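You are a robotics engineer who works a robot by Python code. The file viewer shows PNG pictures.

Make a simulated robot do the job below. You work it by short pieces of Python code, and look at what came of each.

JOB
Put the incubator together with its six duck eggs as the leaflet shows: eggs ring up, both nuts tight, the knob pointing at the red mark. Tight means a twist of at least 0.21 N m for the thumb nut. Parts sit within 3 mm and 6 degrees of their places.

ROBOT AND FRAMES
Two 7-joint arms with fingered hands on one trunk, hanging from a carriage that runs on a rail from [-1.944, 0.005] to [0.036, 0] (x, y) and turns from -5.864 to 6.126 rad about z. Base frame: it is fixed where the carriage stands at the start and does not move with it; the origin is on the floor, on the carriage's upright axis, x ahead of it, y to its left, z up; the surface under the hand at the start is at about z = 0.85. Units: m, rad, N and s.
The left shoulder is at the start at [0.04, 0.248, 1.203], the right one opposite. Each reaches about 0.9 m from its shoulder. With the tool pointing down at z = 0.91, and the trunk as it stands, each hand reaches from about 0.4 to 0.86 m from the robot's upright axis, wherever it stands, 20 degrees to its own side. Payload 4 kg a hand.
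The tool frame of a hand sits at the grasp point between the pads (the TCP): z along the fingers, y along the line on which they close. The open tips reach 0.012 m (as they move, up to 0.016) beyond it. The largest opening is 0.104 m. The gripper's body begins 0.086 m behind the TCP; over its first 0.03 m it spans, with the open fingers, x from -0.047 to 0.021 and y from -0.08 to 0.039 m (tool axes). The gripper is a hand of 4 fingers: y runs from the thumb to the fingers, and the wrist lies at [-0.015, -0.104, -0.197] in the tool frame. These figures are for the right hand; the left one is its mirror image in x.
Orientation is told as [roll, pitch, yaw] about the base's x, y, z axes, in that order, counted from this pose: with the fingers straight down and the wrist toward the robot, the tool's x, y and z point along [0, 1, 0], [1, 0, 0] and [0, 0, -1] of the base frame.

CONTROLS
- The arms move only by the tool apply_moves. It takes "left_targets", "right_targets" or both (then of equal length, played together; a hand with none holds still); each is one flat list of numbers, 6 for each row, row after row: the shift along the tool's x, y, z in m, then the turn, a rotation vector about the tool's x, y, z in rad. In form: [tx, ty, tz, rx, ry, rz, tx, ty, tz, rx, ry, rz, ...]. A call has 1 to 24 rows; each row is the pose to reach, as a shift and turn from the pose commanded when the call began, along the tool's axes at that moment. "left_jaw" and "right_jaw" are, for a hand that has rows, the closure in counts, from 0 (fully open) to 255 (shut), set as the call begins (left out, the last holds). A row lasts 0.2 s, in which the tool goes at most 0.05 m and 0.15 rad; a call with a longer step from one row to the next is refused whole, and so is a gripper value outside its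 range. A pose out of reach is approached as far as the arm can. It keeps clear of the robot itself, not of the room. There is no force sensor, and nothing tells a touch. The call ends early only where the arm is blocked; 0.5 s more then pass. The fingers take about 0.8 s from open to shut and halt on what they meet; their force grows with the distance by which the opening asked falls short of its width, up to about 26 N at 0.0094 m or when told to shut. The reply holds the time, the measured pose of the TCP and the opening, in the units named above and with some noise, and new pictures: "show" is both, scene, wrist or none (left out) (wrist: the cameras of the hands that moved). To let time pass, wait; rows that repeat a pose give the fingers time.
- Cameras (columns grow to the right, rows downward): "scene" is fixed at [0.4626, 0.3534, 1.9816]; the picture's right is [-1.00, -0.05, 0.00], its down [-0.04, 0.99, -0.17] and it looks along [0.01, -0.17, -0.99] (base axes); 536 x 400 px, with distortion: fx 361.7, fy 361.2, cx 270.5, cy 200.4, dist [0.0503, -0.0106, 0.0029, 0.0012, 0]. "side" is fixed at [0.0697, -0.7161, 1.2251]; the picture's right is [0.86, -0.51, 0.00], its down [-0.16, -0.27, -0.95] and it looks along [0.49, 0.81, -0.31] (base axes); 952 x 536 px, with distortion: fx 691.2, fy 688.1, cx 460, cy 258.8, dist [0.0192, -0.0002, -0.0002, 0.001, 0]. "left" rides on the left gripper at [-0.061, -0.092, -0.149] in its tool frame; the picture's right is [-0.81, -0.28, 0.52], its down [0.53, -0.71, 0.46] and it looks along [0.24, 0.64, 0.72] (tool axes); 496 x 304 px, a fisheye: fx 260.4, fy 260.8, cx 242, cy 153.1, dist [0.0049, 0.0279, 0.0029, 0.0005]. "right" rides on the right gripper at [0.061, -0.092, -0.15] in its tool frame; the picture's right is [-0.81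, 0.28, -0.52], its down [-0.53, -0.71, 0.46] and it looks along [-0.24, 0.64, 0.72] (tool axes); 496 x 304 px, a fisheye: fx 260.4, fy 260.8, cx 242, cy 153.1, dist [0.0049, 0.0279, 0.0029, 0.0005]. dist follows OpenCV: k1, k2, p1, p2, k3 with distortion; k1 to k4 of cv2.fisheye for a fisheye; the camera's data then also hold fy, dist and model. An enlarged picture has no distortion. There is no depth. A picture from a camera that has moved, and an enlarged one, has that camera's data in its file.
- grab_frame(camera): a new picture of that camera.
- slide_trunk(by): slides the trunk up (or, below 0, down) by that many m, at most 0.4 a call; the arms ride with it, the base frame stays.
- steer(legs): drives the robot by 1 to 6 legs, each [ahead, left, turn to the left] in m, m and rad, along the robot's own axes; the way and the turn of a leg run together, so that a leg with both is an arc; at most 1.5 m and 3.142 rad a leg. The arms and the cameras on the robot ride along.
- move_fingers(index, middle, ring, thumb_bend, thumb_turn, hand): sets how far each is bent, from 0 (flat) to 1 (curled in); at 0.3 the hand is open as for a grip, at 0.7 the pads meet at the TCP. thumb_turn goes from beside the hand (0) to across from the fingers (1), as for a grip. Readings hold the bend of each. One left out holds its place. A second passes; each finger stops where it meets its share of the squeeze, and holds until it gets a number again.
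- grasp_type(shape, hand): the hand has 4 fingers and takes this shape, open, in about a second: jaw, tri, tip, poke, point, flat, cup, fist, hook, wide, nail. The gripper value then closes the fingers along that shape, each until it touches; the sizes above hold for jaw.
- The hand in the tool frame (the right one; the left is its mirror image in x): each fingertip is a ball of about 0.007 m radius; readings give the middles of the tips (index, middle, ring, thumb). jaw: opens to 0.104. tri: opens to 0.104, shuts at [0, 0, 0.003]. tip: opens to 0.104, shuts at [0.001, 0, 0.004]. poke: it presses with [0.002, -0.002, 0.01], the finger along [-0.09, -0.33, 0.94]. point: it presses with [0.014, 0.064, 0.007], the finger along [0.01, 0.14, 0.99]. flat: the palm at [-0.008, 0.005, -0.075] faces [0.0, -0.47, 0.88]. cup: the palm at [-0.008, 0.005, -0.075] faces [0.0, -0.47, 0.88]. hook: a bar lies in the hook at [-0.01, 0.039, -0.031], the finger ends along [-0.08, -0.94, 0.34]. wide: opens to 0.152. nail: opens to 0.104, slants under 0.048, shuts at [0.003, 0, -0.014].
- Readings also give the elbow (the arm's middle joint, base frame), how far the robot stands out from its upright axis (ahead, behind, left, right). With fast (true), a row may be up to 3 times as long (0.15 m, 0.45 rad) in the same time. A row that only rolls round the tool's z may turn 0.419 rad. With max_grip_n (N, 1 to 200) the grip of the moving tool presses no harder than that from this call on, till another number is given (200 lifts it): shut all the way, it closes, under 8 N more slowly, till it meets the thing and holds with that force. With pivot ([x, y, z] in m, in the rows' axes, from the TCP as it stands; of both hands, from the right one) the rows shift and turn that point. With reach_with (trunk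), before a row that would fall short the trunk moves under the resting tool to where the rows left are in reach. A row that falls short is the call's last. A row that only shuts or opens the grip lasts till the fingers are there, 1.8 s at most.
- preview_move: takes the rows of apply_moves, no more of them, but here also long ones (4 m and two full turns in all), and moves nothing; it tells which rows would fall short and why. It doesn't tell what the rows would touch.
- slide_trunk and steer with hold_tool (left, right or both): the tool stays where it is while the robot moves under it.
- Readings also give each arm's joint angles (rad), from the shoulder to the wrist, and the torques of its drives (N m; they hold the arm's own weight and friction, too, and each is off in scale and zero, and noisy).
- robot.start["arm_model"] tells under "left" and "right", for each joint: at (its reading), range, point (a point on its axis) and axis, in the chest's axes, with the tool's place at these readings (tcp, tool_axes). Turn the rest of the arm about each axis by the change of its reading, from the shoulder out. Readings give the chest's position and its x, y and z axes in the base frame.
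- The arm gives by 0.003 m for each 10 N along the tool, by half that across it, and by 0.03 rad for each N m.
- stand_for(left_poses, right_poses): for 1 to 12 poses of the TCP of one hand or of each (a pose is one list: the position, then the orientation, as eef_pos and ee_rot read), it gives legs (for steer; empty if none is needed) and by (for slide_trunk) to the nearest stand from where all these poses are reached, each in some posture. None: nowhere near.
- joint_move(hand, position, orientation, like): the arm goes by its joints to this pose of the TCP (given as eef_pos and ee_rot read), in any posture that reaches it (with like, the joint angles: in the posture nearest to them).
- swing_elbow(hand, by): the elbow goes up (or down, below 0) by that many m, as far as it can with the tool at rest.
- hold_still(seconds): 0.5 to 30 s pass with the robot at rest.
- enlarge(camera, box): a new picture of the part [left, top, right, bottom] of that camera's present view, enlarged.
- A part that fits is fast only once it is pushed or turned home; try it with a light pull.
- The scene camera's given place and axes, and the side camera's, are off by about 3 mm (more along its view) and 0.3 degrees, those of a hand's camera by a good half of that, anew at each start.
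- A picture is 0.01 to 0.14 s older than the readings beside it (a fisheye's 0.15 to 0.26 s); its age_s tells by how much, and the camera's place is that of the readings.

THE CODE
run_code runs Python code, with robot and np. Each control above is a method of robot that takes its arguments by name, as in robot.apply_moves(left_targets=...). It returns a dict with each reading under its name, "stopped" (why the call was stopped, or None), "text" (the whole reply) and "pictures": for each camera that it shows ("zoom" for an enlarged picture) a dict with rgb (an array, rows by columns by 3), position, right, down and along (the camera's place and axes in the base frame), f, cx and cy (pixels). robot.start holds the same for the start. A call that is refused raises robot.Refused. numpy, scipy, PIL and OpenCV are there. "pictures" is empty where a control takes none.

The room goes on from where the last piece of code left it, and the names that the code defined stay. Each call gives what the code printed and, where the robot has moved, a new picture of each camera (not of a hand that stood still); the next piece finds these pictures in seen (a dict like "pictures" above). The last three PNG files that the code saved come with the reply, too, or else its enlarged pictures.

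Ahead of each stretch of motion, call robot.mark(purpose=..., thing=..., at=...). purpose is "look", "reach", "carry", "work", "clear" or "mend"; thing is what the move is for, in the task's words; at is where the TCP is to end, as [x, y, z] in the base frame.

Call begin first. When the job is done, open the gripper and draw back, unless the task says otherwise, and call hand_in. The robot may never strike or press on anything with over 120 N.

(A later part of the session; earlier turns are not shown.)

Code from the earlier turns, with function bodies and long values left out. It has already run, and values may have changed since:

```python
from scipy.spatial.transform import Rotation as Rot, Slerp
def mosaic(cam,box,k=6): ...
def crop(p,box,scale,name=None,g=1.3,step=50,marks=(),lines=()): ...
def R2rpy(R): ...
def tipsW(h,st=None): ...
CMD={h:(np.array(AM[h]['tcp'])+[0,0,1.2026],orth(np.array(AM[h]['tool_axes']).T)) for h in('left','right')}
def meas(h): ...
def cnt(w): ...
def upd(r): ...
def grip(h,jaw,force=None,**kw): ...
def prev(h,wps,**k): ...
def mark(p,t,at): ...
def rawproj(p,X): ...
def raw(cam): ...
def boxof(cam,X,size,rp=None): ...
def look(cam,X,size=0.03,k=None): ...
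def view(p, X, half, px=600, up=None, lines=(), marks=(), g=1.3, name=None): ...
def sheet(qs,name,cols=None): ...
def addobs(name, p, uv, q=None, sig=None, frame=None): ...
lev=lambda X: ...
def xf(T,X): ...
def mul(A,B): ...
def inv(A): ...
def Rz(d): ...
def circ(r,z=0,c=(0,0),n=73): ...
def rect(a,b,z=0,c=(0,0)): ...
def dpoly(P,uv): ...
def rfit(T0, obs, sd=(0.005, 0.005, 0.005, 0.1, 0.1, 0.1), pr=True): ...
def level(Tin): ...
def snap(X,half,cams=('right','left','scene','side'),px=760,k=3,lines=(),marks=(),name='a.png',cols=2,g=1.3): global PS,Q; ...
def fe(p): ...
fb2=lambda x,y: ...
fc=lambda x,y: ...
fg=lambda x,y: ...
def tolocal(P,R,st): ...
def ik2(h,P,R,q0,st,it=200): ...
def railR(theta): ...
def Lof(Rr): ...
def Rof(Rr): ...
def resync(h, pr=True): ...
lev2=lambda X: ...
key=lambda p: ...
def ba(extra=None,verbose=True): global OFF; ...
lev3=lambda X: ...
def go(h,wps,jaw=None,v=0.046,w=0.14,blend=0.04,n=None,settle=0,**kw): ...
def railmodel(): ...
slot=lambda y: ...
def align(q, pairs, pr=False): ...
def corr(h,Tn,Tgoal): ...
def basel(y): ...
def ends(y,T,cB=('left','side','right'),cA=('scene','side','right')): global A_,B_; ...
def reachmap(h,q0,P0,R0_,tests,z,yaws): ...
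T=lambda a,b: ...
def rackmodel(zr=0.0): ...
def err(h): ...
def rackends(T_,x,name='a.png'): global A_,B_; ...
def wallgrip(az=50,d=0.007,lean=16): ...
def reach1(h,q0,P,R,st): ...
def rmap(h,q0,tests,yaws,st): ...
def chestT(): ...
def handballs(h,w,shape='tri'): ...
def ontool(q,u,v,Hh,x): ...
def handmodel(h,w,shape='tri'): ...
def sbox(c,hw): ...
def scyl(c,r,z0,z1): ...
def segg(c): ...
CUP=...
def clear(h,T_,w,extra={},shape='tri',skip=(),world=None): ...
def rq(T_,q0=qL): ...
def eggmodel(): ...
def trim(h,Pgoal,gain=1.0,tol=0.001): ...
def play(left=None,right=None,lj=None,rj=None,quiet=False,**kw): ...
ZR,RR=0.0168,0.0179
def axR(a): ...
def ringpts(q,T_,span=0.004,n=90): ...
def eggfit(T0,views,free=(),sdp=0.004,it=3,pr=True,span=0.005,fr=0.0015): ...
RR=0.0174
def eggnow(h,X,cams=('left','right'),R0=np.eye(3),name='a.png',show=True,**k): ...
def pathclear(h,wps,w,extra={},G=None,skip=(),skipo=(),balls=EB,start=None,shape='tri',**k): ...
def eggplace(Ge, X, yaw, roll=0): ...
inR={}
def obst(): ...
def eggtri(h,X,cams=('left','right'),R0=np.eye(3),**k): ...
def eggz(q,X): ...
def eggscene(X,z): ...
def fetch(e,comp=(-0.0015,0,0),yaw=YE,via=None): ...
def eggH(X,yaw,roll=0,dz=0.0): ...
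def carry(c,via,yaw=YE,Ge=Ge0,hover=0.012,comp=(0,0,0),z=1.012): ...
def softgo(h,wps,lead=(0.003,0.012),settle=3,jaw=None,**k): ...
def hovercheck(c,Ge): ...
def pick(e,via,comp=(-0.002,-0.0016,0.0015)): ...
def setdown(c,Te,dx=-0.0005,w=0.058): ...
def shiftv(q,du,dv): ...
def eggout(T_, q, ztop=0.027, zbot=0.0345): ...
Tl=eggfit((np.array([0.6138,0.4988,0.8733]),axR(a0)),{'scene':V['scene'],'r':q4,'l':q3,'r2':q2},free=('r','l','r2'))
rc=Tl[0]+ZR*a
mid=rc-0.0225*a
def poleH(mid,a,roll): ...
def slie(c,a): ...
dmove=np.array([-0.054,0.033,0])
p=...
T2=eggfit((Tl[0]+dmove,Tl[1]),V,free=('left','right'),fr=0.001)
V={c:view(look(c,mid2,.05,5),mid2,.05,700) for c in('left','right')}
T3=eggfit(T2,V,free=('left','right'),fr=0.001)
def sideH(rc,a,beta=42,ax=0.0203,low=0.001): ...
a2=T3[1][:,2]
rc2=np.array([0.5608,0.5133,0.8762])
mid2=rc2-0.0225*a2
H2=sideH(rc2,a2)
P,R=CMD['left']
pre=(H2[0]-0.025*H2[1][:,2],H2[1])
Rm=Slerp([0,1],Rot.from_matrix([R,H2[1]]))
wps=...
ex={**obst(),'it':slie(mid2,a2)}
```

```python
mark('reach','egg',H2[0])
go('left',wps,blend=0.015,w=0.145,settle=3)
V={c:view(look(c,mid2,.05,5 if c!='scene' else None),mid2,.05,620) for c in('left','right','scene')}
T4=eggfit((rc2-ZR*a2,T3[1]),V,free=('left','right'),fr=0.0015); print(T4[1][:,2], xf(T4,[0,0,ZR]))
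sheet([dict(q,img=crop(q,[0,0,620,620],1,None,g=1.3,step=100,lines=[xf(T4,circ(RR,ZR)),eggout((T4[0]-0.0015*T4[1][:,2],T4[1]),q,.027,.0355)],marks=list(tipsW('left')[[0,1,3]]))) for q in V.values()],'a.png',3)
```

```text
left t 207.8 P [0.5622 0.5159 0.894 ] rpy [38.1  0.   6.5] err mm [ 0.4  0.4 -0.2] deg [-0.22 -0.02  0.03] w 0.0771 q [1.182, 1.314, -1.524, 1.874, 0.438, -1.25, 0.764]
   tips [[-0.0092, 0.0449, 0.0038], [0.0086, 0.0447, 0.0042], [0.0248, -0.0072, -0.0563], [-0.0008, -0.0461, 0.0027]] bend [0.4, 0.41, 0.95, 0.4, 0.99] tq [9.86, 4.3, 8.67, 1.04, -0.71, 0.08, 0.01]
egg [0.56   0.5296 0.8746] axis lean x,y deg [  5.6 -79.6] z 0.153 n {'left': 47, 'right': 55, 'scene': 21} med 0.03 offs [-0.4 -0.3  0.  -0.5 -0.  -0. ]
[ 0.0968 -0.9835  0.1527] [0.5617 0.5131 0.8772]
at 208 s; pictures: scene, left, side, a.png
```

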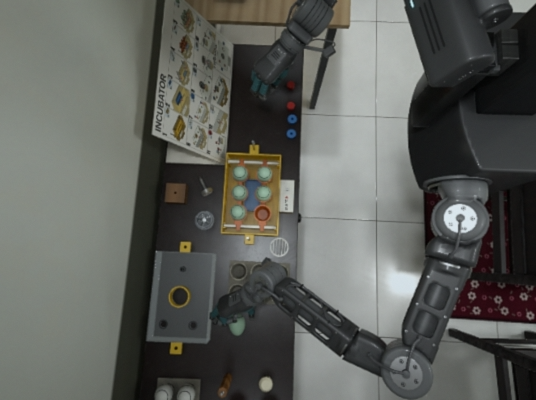

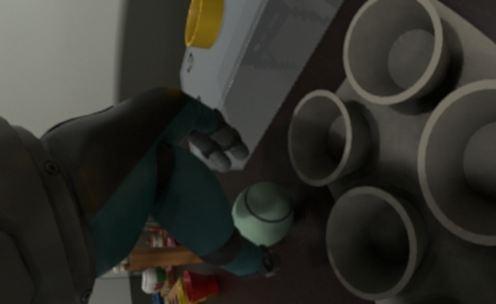

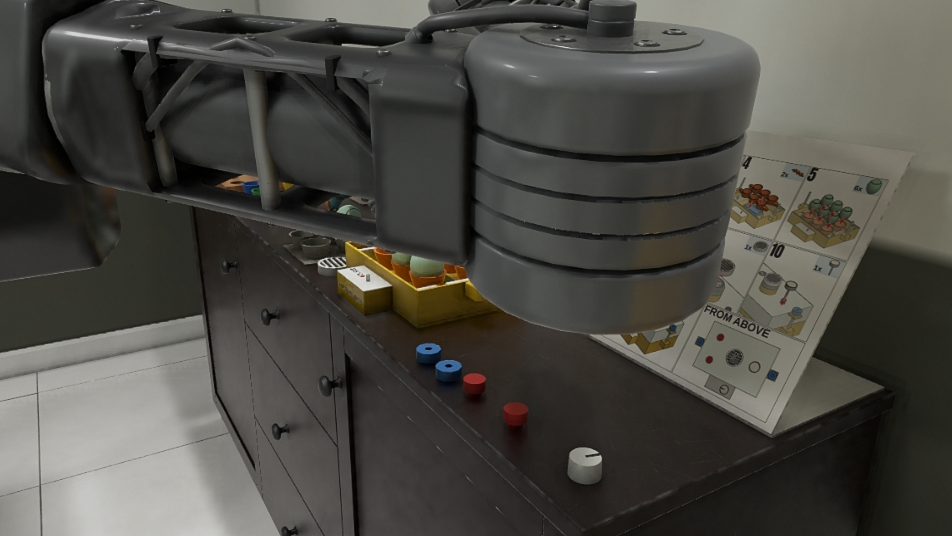

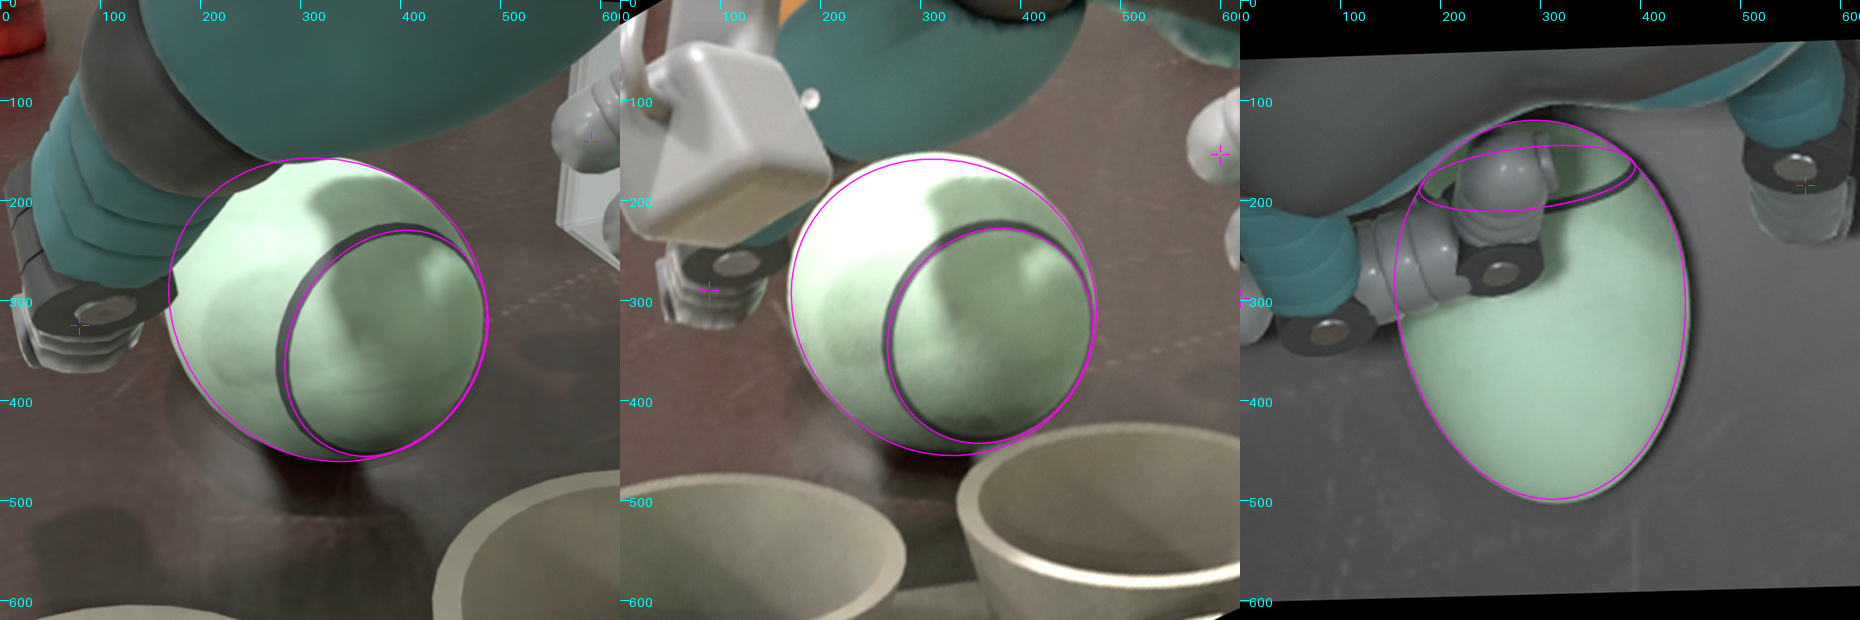

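```python
a2=T4[1][:,2]; rc2=np.array([0.5617,0.5131,0.8764]); mid2=rc2-0.0225*a2
H2=sideH(rc2,a2,low=0.0005)
go('left',[(H2[0]+[-0.0008,0,0.0003],H2[1])],jaw=cnt(0.062),v=0.009,quiet=True)
trim('left',H2[0],gain=0.6,tol=0.002)
grip('left',255,8)
V={c:view(look(c,mid2,.05,5 if c!='scene' else None),mid2,.05,620) for c in('left','right','scene')}
T5=eggfit(T4,V,free=('left','right'),fr=0.0015); print(T5[1][:,2], xf(T5,[0,0,ZR]))
print('tips in egg frame',np.round(xf(inv((T5[0]-0.0015*T5[1][:,2],T5[1])),tipsW('left')[[0,1,3]])*1000,1))
sheet([dict(q,img=crop(q,[0,0,620,620],1,None,g=1.3,step=100,lines=[xf(T5,circ(RR,ZR))],marks=list(tipsW('left')[[0,1,3]]))) for q in V.values()],'a.png',3)
```

```text
trim [-1.  -0.5 -1.4] -> [-1.  -0.5 -1.4]
left t 210.4 P [0.5599 0.5303 0.8739] rpy [39.3  0.1  5.6] err mm [-0.5 -0.5 -2. ] deg [ 0.09  0.07 -0.06] w 0.0406 q [1.145, 1.323, -1.541, 1.843, 0.389, -1.194, 0.777]
   tips [[-0.0087, 0.0247, 0.0045], [0.0092, 0.0261, 0.0049], [0.0245, -0.0069, -0.057], [0.0, -0.0311, 0.0031]] bend [0.56, 0.56, 0.96, 0.54, 1.0] tq [10.34, 4.67, 8.26, 0.18, -0.74, -0.01, 0.02]
egg [0.5583 0.5296 0.8742] axis lean x,y deg [  5.8 -79.2] z 0.158 n {'left': 38, 'right': 54, 'scene': 11} med 0.03 offs [-1.4  0.  -0.2 -0.8 -0.  -0. ]
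[ 0.1019 -0.9822  0.1581] [0.56   0.5131 0.8769]
tips in egg frame [[ 27.3  -6.6   3.5]
 [ 27.2   6.6  -8.7]
 [-29.   -5.8  -1.6]]
at 210 s; pictures: scene, left, side, a.png
```

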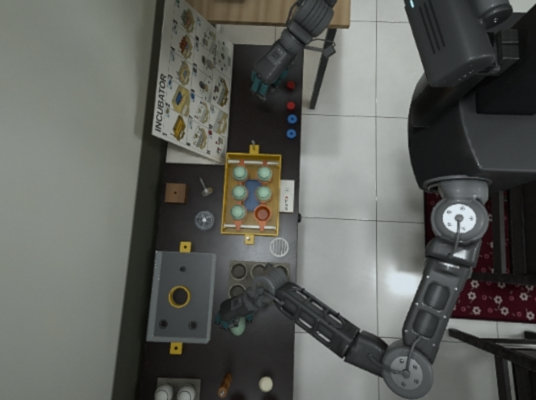

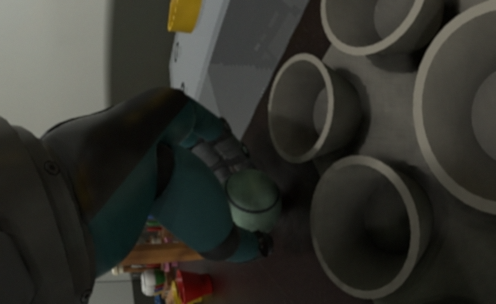

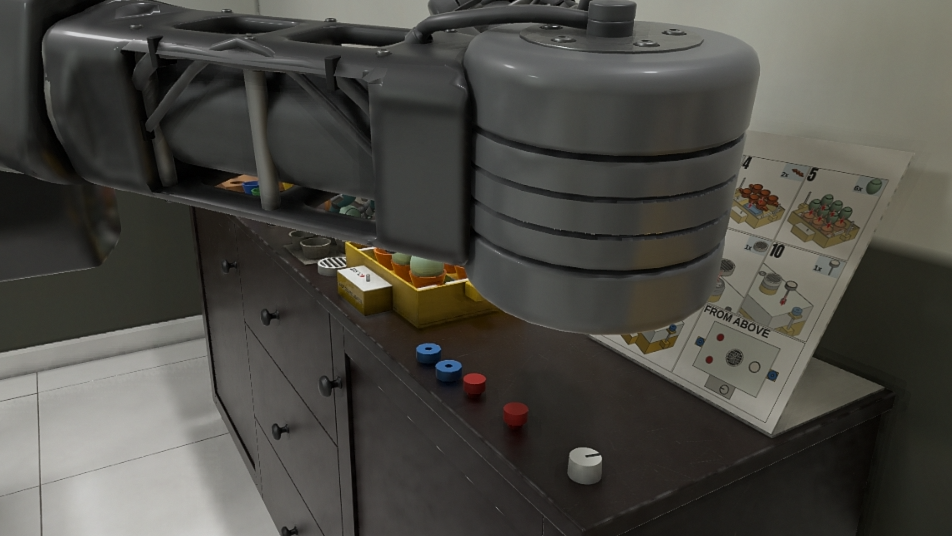

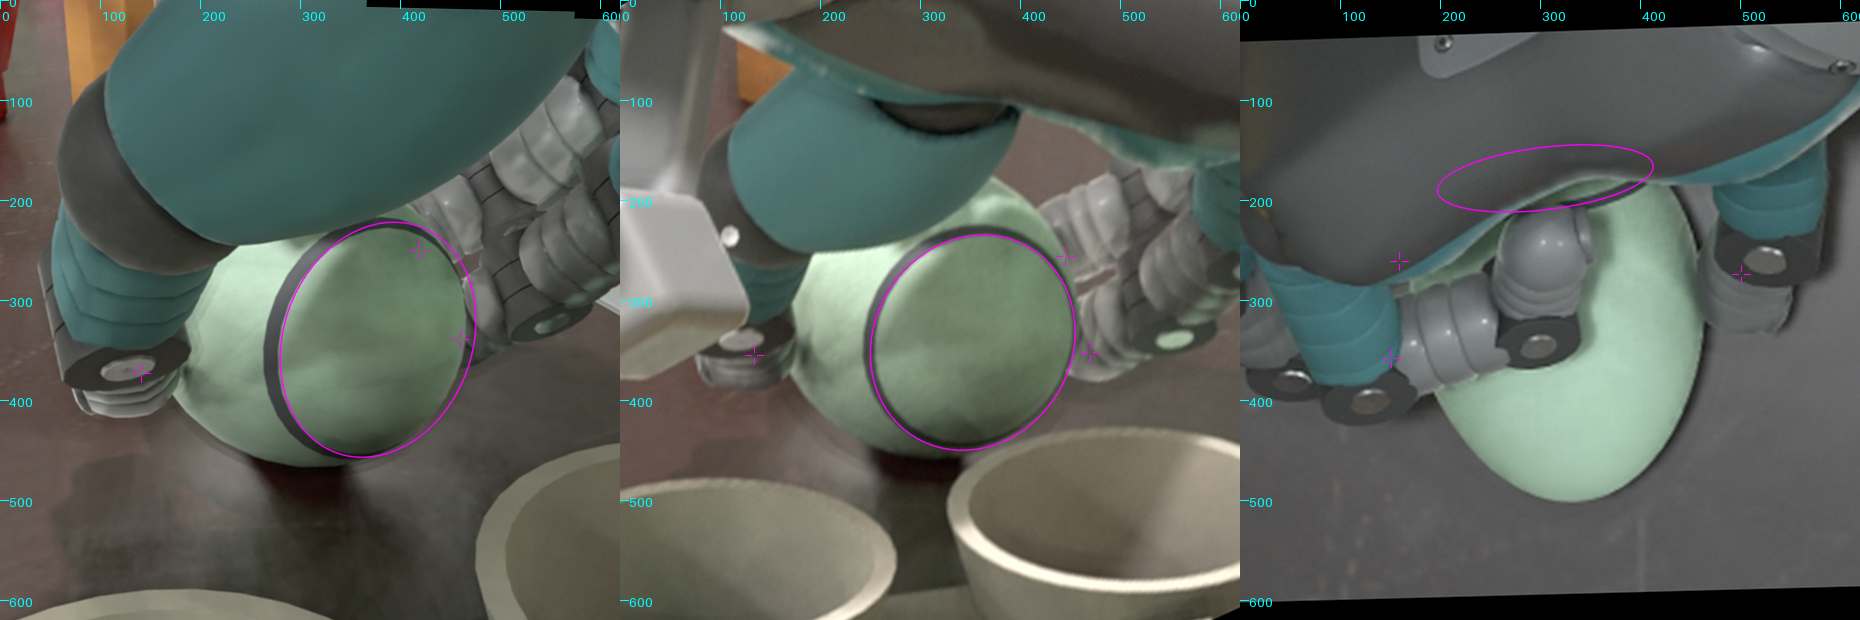

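```python
Hp=eggH(CUP['N3'],38,42)
mark('carry','egg',Hp[0])
P,R=CMD['left']
play(left=[(P+[0,0,z],R) for z in(0.001,0.004,0.009,0.012,0.012,0.012)])
V={c:view(look(c,mid2+[0,0,.012],.05,5 if c!='scene' else None),mid2+[0,0,.012],.05,620) for c in('left','right','scene')}
T6=eggfit((T5[0]+[0,0,.012],T5[1]),V,free=('left','right'),fr=0.0015); print(T6[1][:,2], xf(T6,[0,0,ZR]))
Ge=mul(inv(meas('left')),T6); print(Ge[0],Ge[1][:,2],np.degrees(np.arccos(-Ge[1][2,2])))
print('tips in egg frame',np.round(xf(inv((T6[0]-0.0015*T6[1][:,2],T6[1])),tipsW('left')[[0,1,3]])*1000,1))
sheet([dict(q,img=crop(q,[0,0,620,620],1,None,g=1.3,step=100,lines=[xf(T6,circ(RR,ZR))],marks=list(tipsW('left')[[0,1,3]]))) for q in V.values()],'a.png',3)
```

```text
left t 211.8 P [0.5618 0.531  0.8883] rpy [39.3  0.1  5.6] err mm [1.4 0.2 0.4] deg [ 0.09  0.07 -0.06] w 0.04 q [1.159, 1.333, -1.524, 1.859, 0.41, -1.21, 0.75]
   tips [[-0.0087, 0.0247, 0.0045], [0.0092, 0.0261, 0.0049], [0.0251, -0.0051, -0.0652], [-0.0006, -0.0296, 0.003]] bend [0.56, 0.56, 1.0, 0.54, 1.0] tq [10.52, 4.27, 8.81, 0.25, -0.79, 0.05, -0.02]
egg [0.5597 0.5288 0.8877] axis lean x,y deg [  6.1 -78.6] z 0.167 n {'left': 41, 'right': 57, 'scene': 10} med 0.04 offs [-0.7  0.1  0.2 -0.9 -0.  -0. ]
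[ 0.1058 -0.9802  0.1673] [0.5615 0.5123 0.8905]
[-0.0019 -0.0023 -0.0008] [-0.6568  0.0102 -0.754 ] 41.06478772408423
tips in egg frame [[ 27.8  -5.3   2.2]
 [ 27.8   8.   -9.8]
 [-26.9  -4.7  -2.5]]
at 212 s; pictures: scene, left, side, a.png
```

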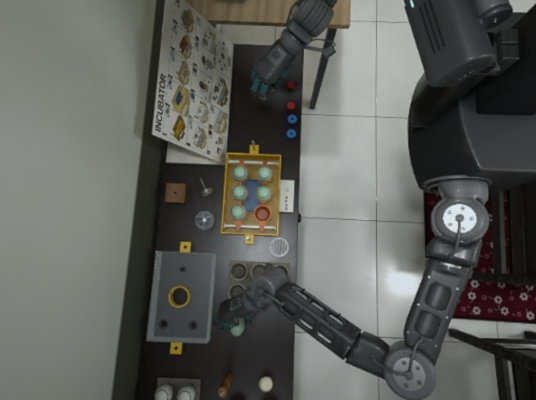

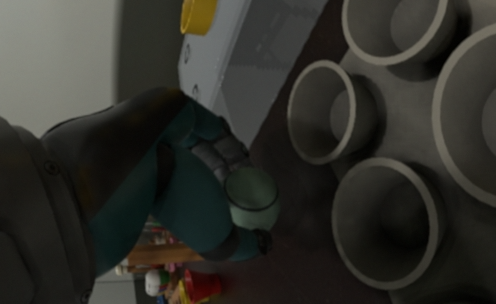

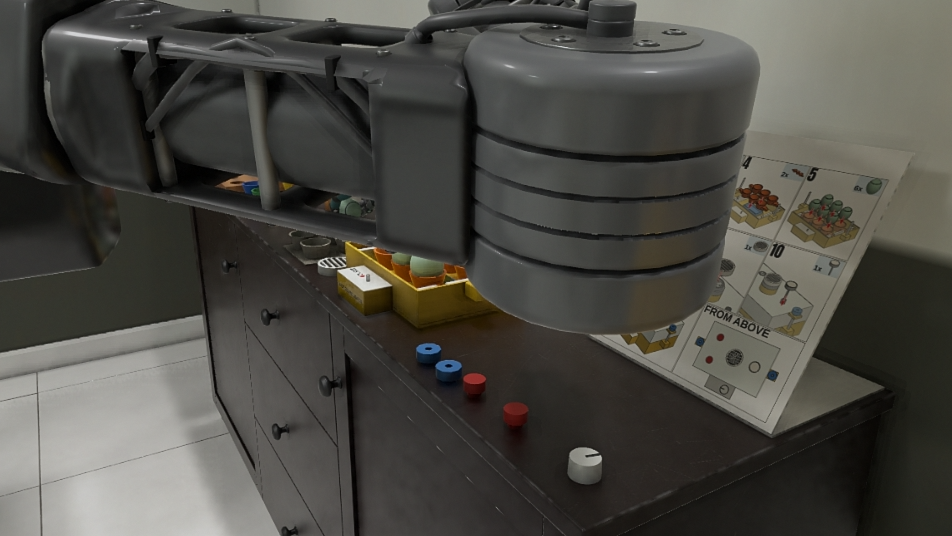

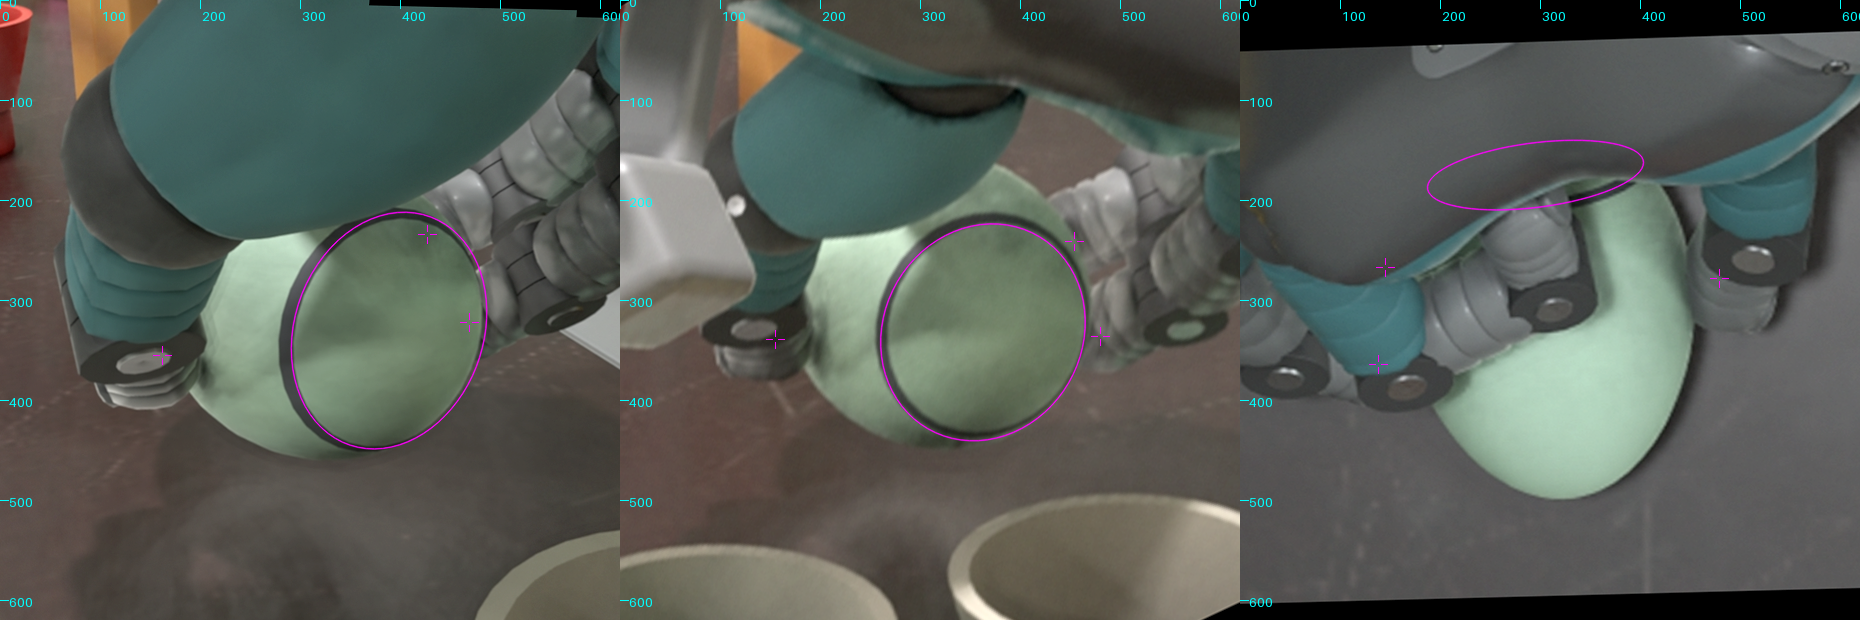

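```python
P,R=CMD['left']
def lastwps(yaw,hover=0.016):
    Hp=eggplace(Ge,CUP['N3']+[0,0,0.001],yaw,41); Rm=Slerp([0,1],Rot.from_matrix([R,Hp[1]]))
    return Hp,[(P+[0,-0.01,0.06],Rm(0.08).as_matrix()),(np.array([0.545,0.36,1.035]),Rm(0.55).as_matrix()),(np.array([0.535,0.245,1.035]),Rm(0.88).as_matrix()),(Hp[0]+[0.003,0,0.055],Hp[1]),(Hp[0]+[0,0,hover],Hp[1])]
for yaw in(25,30,36):
    Hp,wps=lastwps(yaw); print(yaw,Hp[0],np.degrees(R2rpy(Hp[1])))
    pathclear('left',wps,0.042,obst(),Ge,skip=('base','table'),skipo=('base','table'),blend=0.03)
    print(clear('left',Hp,0.056,obst(),skip=('base',)))
    prev('left',wps+[Hp],blend=0.03)
```

```text
25 [0.5011 0.212  0.9157] [-41.0614  -0.5837  25.0003]
clear hand (13.2, 'F3', 47) load (15.4, 'N2', 47) of 48
(3.6, 'F3')
14 every row is in reach
left fingertips at the last pose, as now bent (base frame): [[0.528, 0.214, 0.919], [0.523, 0.227, 0.907], [0.47, 0.265, 0.948], [0.475, 0.197, 0.913]]
30 [0.501  0.2122 0.9157] [-41.0614  -0.5837  30.0003]
clear hand (14.2, 'F3', 47) load (15.4, 'N2', 47) of 48
(5.4, 'F3')
14 every row is in reach
left fingertips at the last pose, as now bent (base frame): [[0.527, 0.216, 0.919], [0.522, 0.229, 0.907], [0.466, 0.263, 0.948], [0.476, 0.195, 0.913]]
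36 [0.5007 0.2123 0.9157] [-41.0614  -0.5837  36.0003]
clear hand (15.8, 'F3', 47) load (15.4, 'N2', 47) of 48
(8.1, 'F3')
14 every row is in reach
left fingertips at the last pose, as now bent (base frame): [[0.527, 0.219, 0.919], [0.52, 0.231, 0.907], [0.46, 0.259, 0.948], [0.478, 0.193, 0.913]]
at 212 s; pictures: scene, side
```

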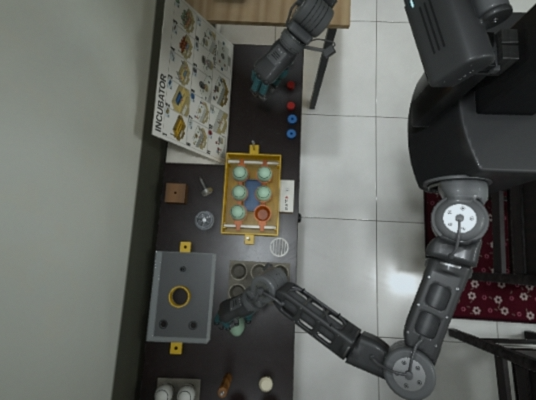

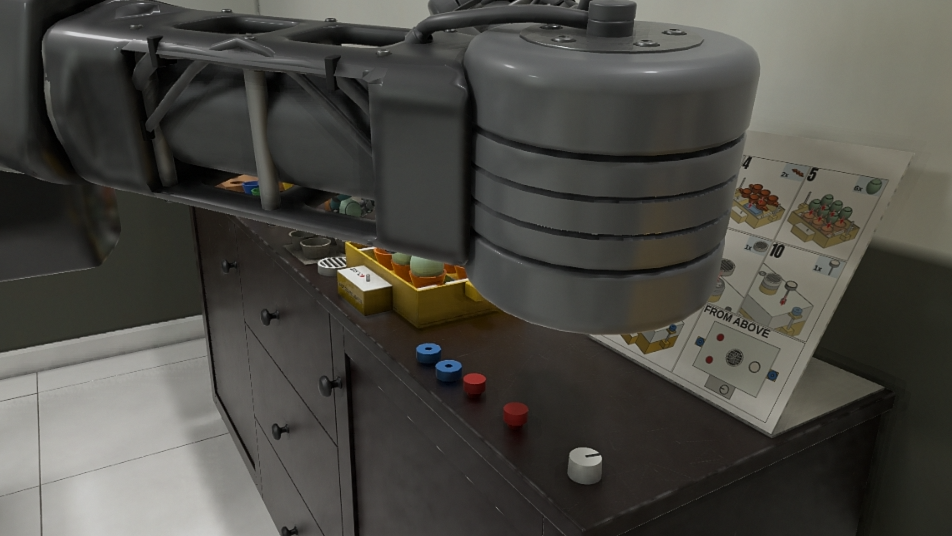

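```python
Hp,wps=lastwps(35)
go('left',wps,blend=0.03,v=0.042,w=0.13,settle=3)
X=mul(meas('left'),Ge)[0]
V={c:view(look(c,X,.05,5 if c!='scene' else None),X,.05,620) for c in('left','right','scene')}
Te=eggfit((X,np.eye(3)),V,free=('left','right'),fr=0.001); print(Te[0]-CUP['N3'],X-CUP['N3'])
print('tips in egg frame',np.round((tipsW('left')[[0,1,3]]-Te[0]+[0,0,.0015])*1000,1))
sheet([dict(q,img=crop(q,[0,0,620,620],1,None,g=1.3,step=100,lines=[xf(Te,circ(RR,ZR))]+[circ(.026,0.9035,v[:2]) for v in CUP.values()],marks=list(tipsW('left')[[0,1,3]]))) for q in V.values()],'a.png',3)
```

```text
left t 215.5 P [0.4992 0.2118 0.9306] rpy [-41.2  -0.5  35.2] err mm [-1.6 -0.5 -1.1] deg [-0.15 -0.02  0.18] w 0.0399 q [1.028, 1.361, -1.508, 2.428, 0.19, -0.993, 2.365]
   tips [[-0.0087, 0.0247, 0.0045], [0.0084, 0.0244, 0.0036], [0.025, -0.0038, -0.0662], [-0.0006, -0.0296, 0.003]] bend [0.56, 0.56, 1.0, 0.54, 1.0] tq [7.95, 3.74, 6.65, 2.53, -0.69, 0.15, -0.05]
egg [0.4995 0.2112 0.9317] axis lean x,y deg [-1.   1.1] z 1.0 n {'left': 39, 'right': 44, 'scene': 90} med 0.03 offs [-1.2  1.  -0.6 -0.9 -0.  -0. ]
[0.0001 0.001  0.0152] [-0.0016 -0.0005  0.016 ]
tips in egg frame [[ 25.4   7.    2.9]
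 [ 17.4  17.9  -7.7]
 [-23.1 -18.4  -1.8]]
at 216 s; pictures: scene, left, side, a.png
```

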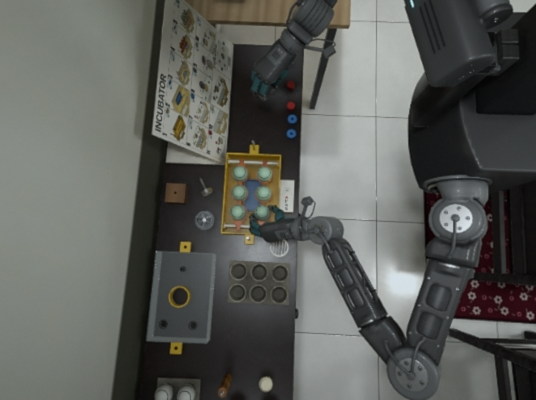

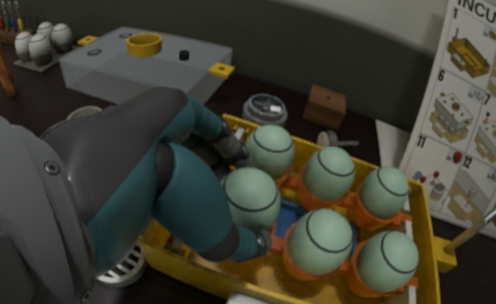

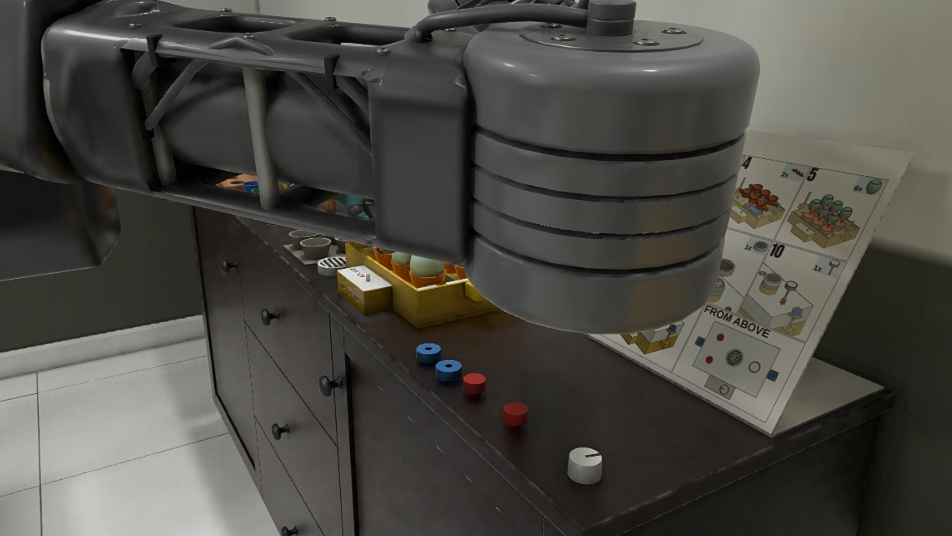

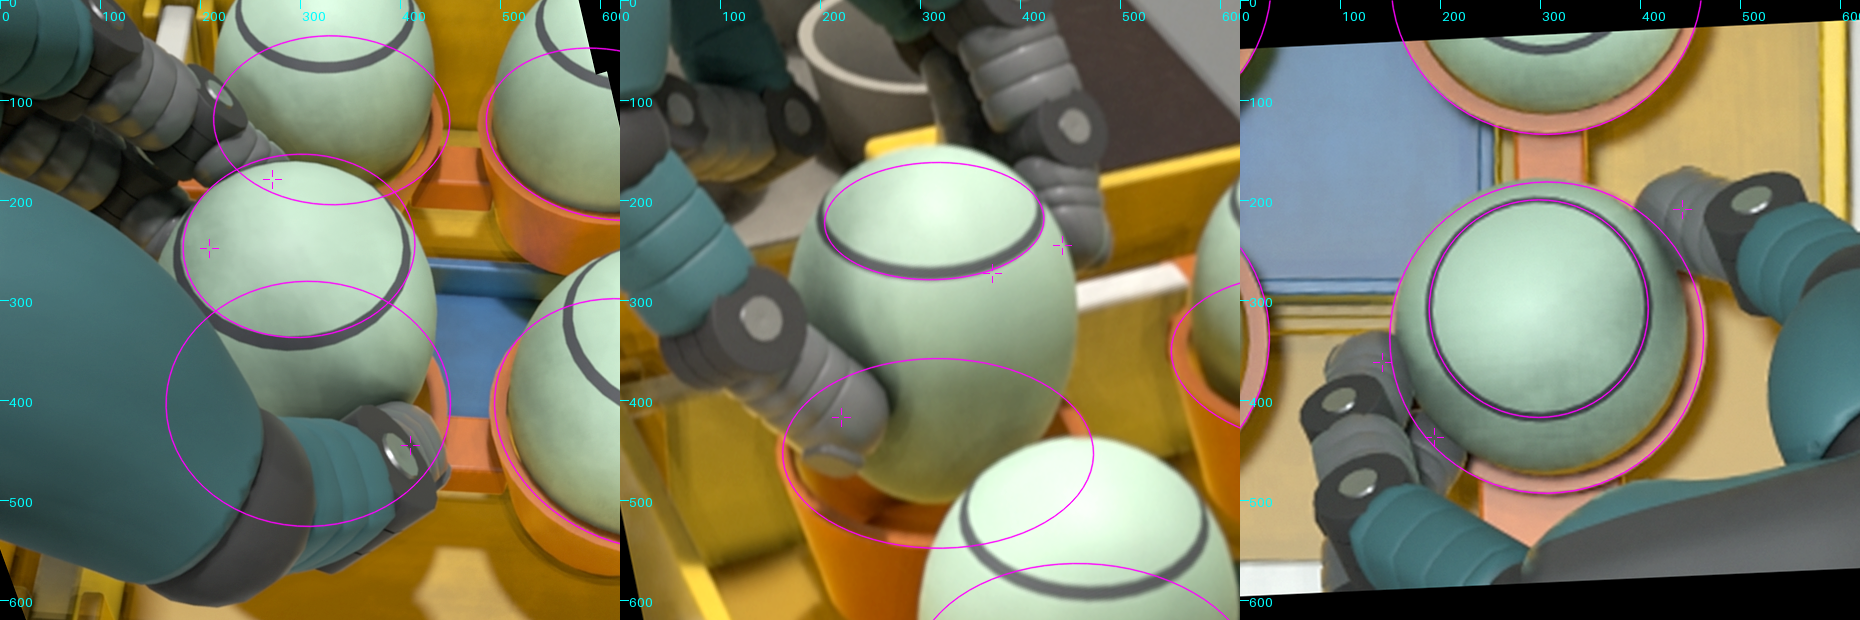

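```python
Tg=(CUP['N3']+[0,0,0.003],axR(Te[1][:,2]).T@Te[1]); N=corr('left',Te,Tg)
go('left',[(N[0]+[-0.0004,0,0],N[1])],v=0.005,settle=1)
X=CUP['N3']+[0,0,.003]
V={c:view(look(c,X,.05,5 if c!='scene' else None),X,.05,620) for c in('left','right','scene')}
Te=eggfit((X,np.eye(3)),V,free=('left','right'),fr=0.001); print(Te[0]-CUP['N3']); eggz(V['right'],CUP['N3'])
sheet([dict(q,img=crop(q,[0,0,620,620],1,None,g=1.3,step=100,lines=[xf(Te,circ(RR,ZR))]+[circ(.026,0.9035,v[:2]) for v in CUP.values()],marks=list(tipsW('left')[[0,1,3]]))) for q in V.values()],'a.png',3)
```

```text
move mm [ -0.1  -1.  -12.2] rpy [-39.6  -0.4  35. ]
left t 216.5 P [0.5011 0.2108 0.9193] rpy [-39.7  -0.4  35.1] err mm [ 0.8 -0.5 -0.1] deg [-0.06 -0.07  0.08] w 0.0399 q [1.018, 1.335, -1.513, 2.407, 0.192, -1.011, 2.349]
   tips [[-0.0087, 0.0247, 0.0045], [0.0084, 0.0244, 0.0036], [0.025, -0.0038, -0.0662], [-0.0006, -0.0296, 0.003]] bend [0.56, 0.56, 1.0, 0.54, 1.0] tq [7.32, 3.67, 7.21, 2.74, -0.7, 0.35, -0.02]
egg [0.5008 0.21   0.9209] axis lean x,y deg [ 0.  -0.3] z 1.0 n {'left': 39, 'right': 45, 'scene': 90} med 0.03 offs [-1.4  1.5 -0.7 -1.3 -0.  -0. ]
[ 0.0014 -0.0002  0.0044]
equator z 0.9224 lateral mm 0.6 lean [0.6 0.2]
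at 217 s; pictures: scene, left, side, a.png
```

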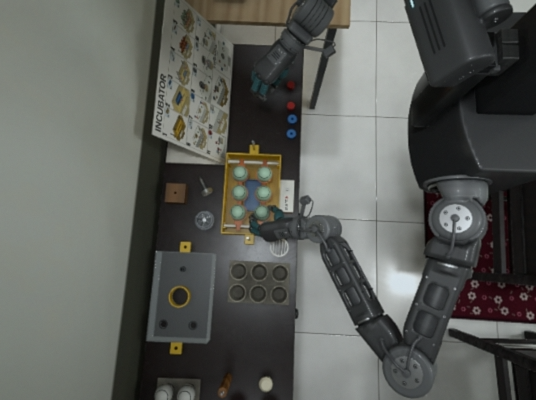

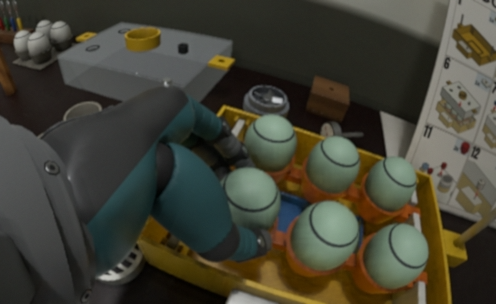

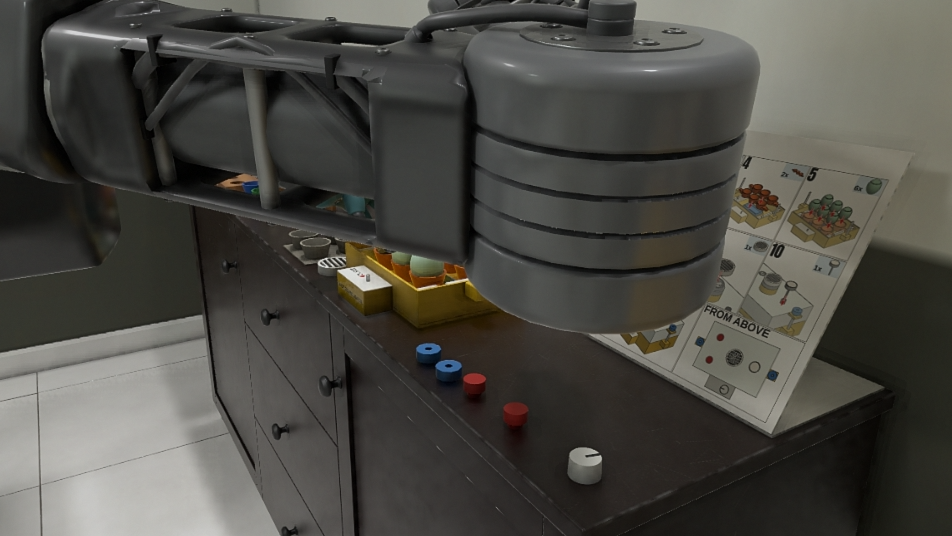

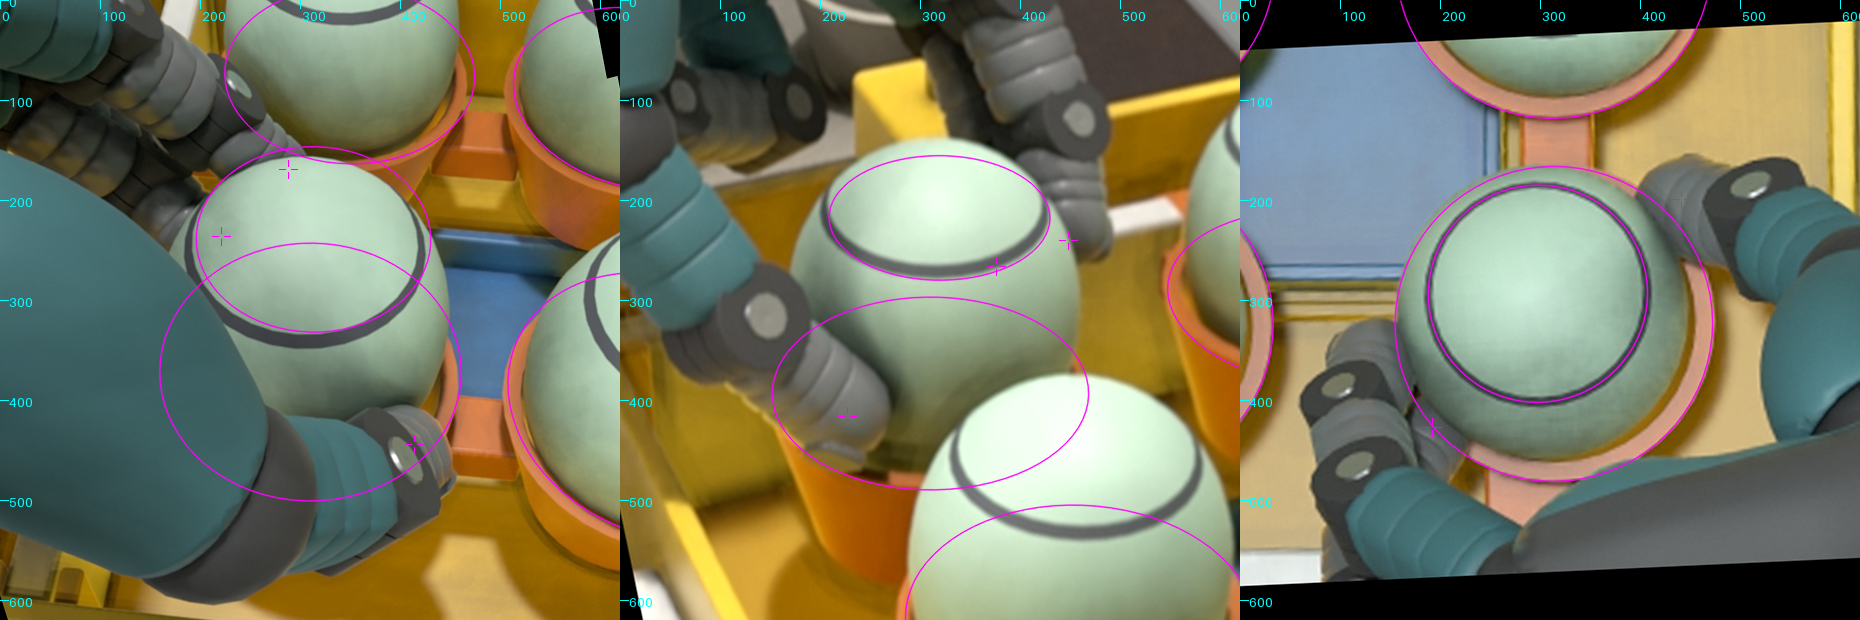

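```python
P,R=CMD['left']
play(left=[(P+[-0.001,0,-0.0023],R)]*2)
mark('clear','egg',P+[0,0,0.09])
grip('left',cnt(0.056))
inR['N3']=CUP['N3']
X=CUP['N3']+[0,0,.001]
V={c:view(look(c,X,.05,5 if c!='scene' else None),X,.05,620) for c in('left','right','scene')}
Te=eggfit((X,np.eye(3)),V,free=('left','right'),fr=0.001); print(Te[0]-CUP['N3']); eggz(V['right'],CUP['N3'])
sheet([dict(q,img=crop(q,[0,0,620,620],1,None,g=1.3,step=100,lines=[xf(Te,circ(RR,ZR))]+[circ(.026,0.9035,v[:2]) for v in CUP.values()],marks=list(tipsW('left')[[0,1,3]]))) for q in V.values()],'a.png',3)
L5=mosaic('left',[50,10,360,160],6)
sheet([view(L5,(0.7225,0.4595,0.90),(0.19,0.07),1500)],'b.png',1)
```

```text
left t 217.1 P [0.5001 0.2115 0.9157] rpy [-39.7  -0.4  35.1] err mm [ 0.8  0.2 -1.4] deg [-0.06 -0.07  0.08] w 0.0399 q [1.012, 1.333, -1.515, 2.405, 0.183, -1.009, 2.354]
   tips [[-0.0087, 0.0247, 0.0045], [0.0084, 0.0244, 0.0036], [0.025, -0.0038, -0.0662], [-0.0006, -0.0296, 0.003]] bend [0.56, 0.56, 1.0, 0.54, 1.0] tq [7.56, 4.12, 6.86, 3.08, -0.79, 0.24, -0.08]
left t 218.3 P [0.5    0.2114 0.9158] rpy [-39.7  -0.4  35.1] err mm [ 0.7  0.1 -1.3] deg [-0.06 -0.07  0.08] w 0.0559 q [1.012, 1.333, -1.515, 2.405, 0.183, -1.009, 2.354]
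   tips [[-0.0093, 0.0351, 0.0044], [0.0091, 0.0348, 0.0036], [0.025, -0.0074, -0.0568], [-0.0001, -0.0364, 0.0033]] bend [0.48, 0.48, 0.96, 0.49, 1.0] tq [8.25, 4.12, 6.53, 2.4, -0.68, 0.2, -0.13]
egg [0.5001 0.2097 0.9171] axis lean x,y deg [-1.8  0.4] z 0.999 n {'left': 36, 'right': 44, 'scene': 90} med 0.02 offs [-1.   1.4 -0.8 -0.9 -0.  -0. ]
[ 0.0007 -0.0005  0.0006]
equator z 0.9179 lateral mm -0.6 lean [-1.3  0.6]
at 218 s; pictures: scene, left, side, a.png, b.png
```

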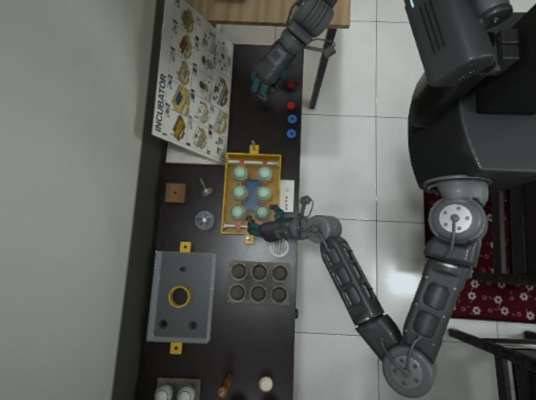

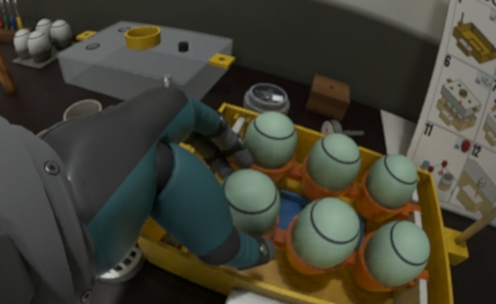

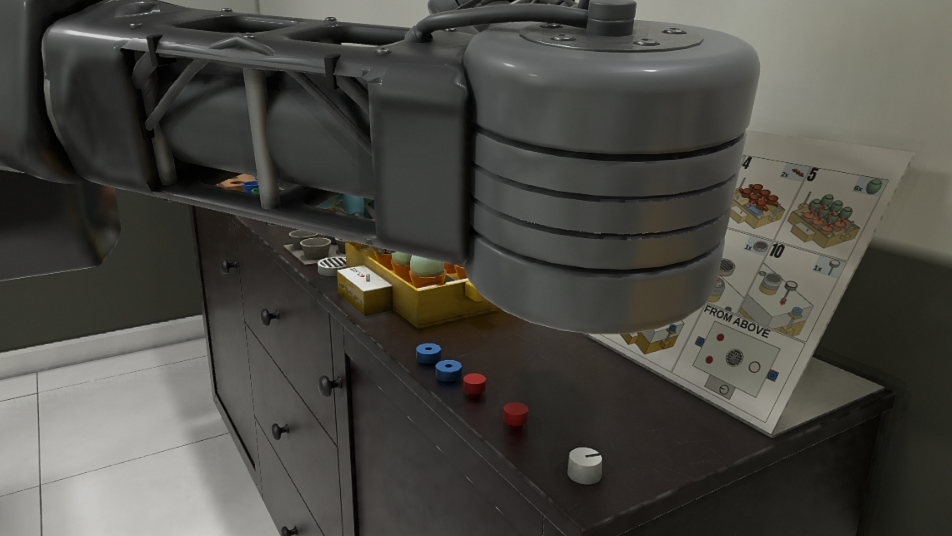

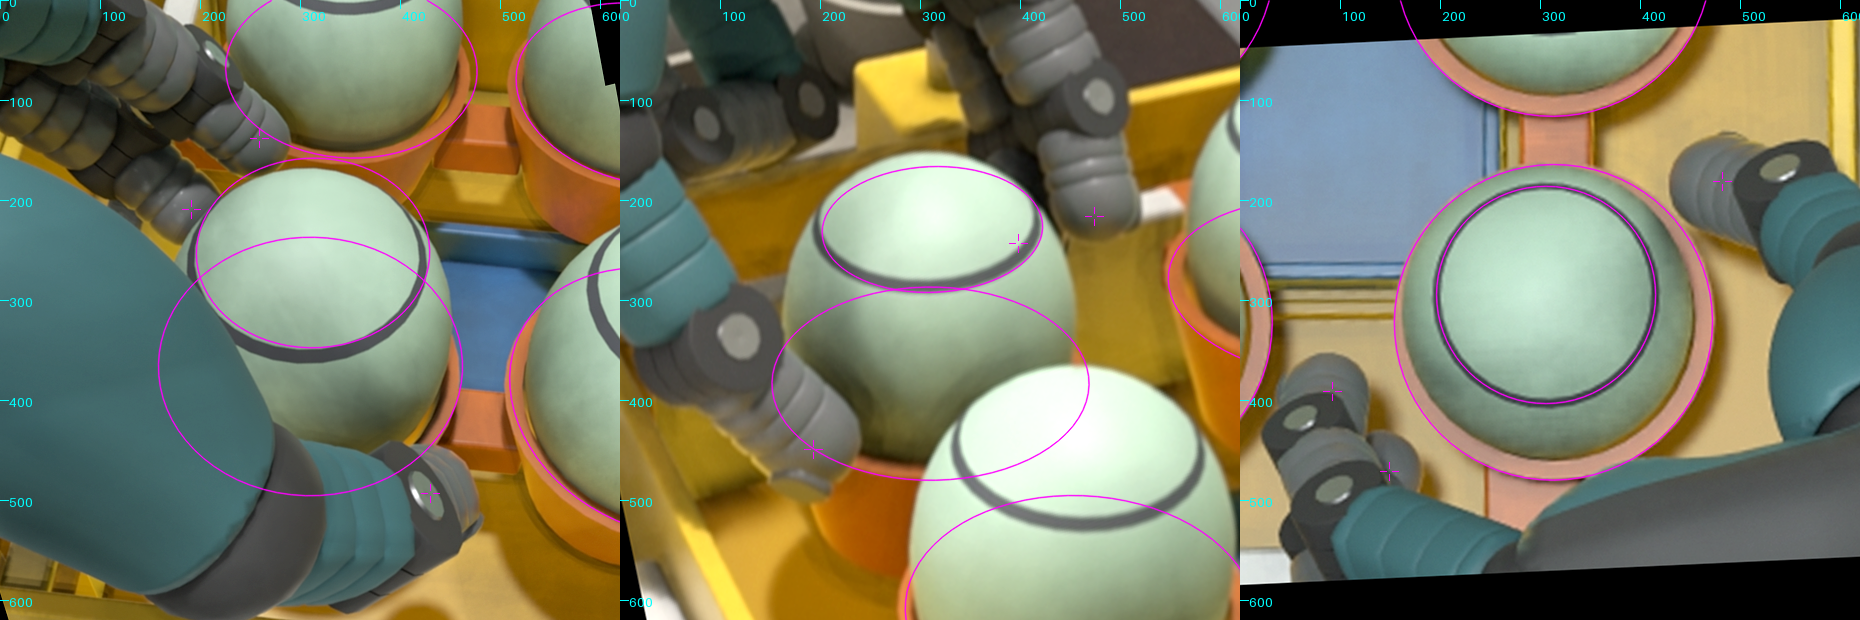

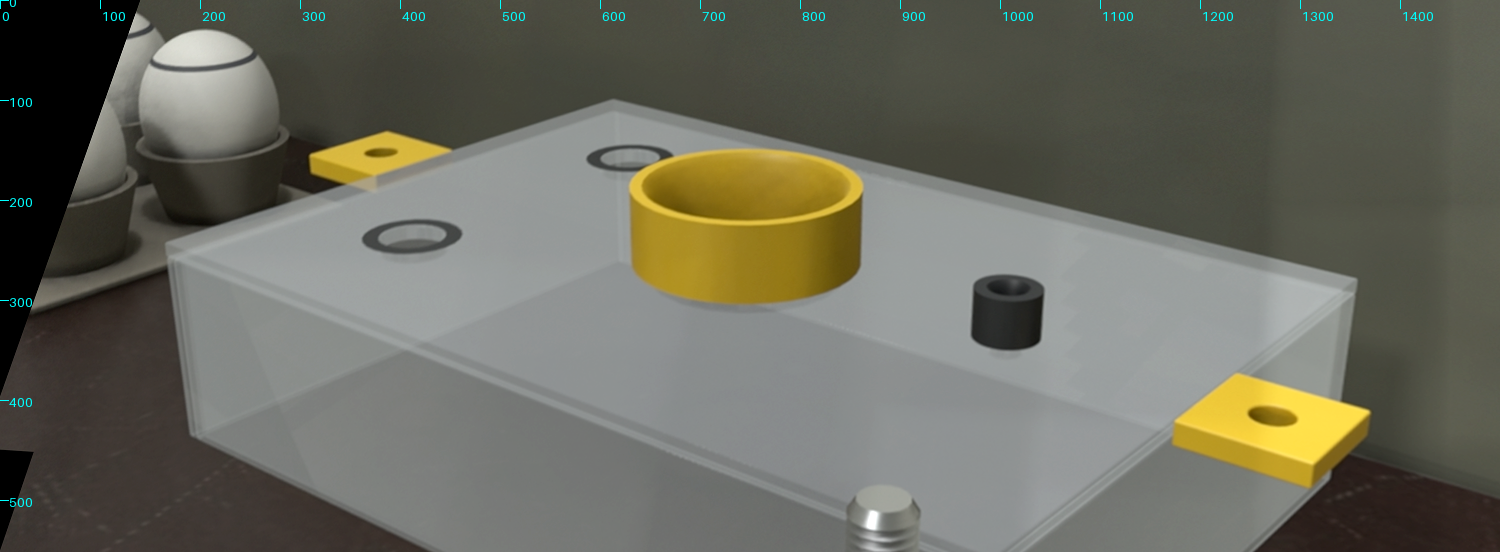

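```python
qs=[view(look('scene',X,s_),X,s_,620,lines=l) for X,s_,l in(((.7225,.4595,.9267),.04,[circ(.03,.9267,(.7225,.4595)),circ(.027,.9267,(.7225,.4595))]),((.7224,.3196,.9065),.02,[circ(.005,.9065,(.7224,.3196))]),((.7232,.5997,.9065),.02,[circ(.005,.9065,(.7232,.5997))]),((.7226,.3836,.9184),.02,[circ(.008,.9184,(.7226,.3836))]),((.681,.538,.9065),.02,[circ(.01,.9065,(.681,.538))]),((.765,.538,.9065),.02,[circ(.01,.9065,(.765,.538))]))]
sheet(qs,'a.png',3)
```

```text
at 218 s; pictures: a.png
```

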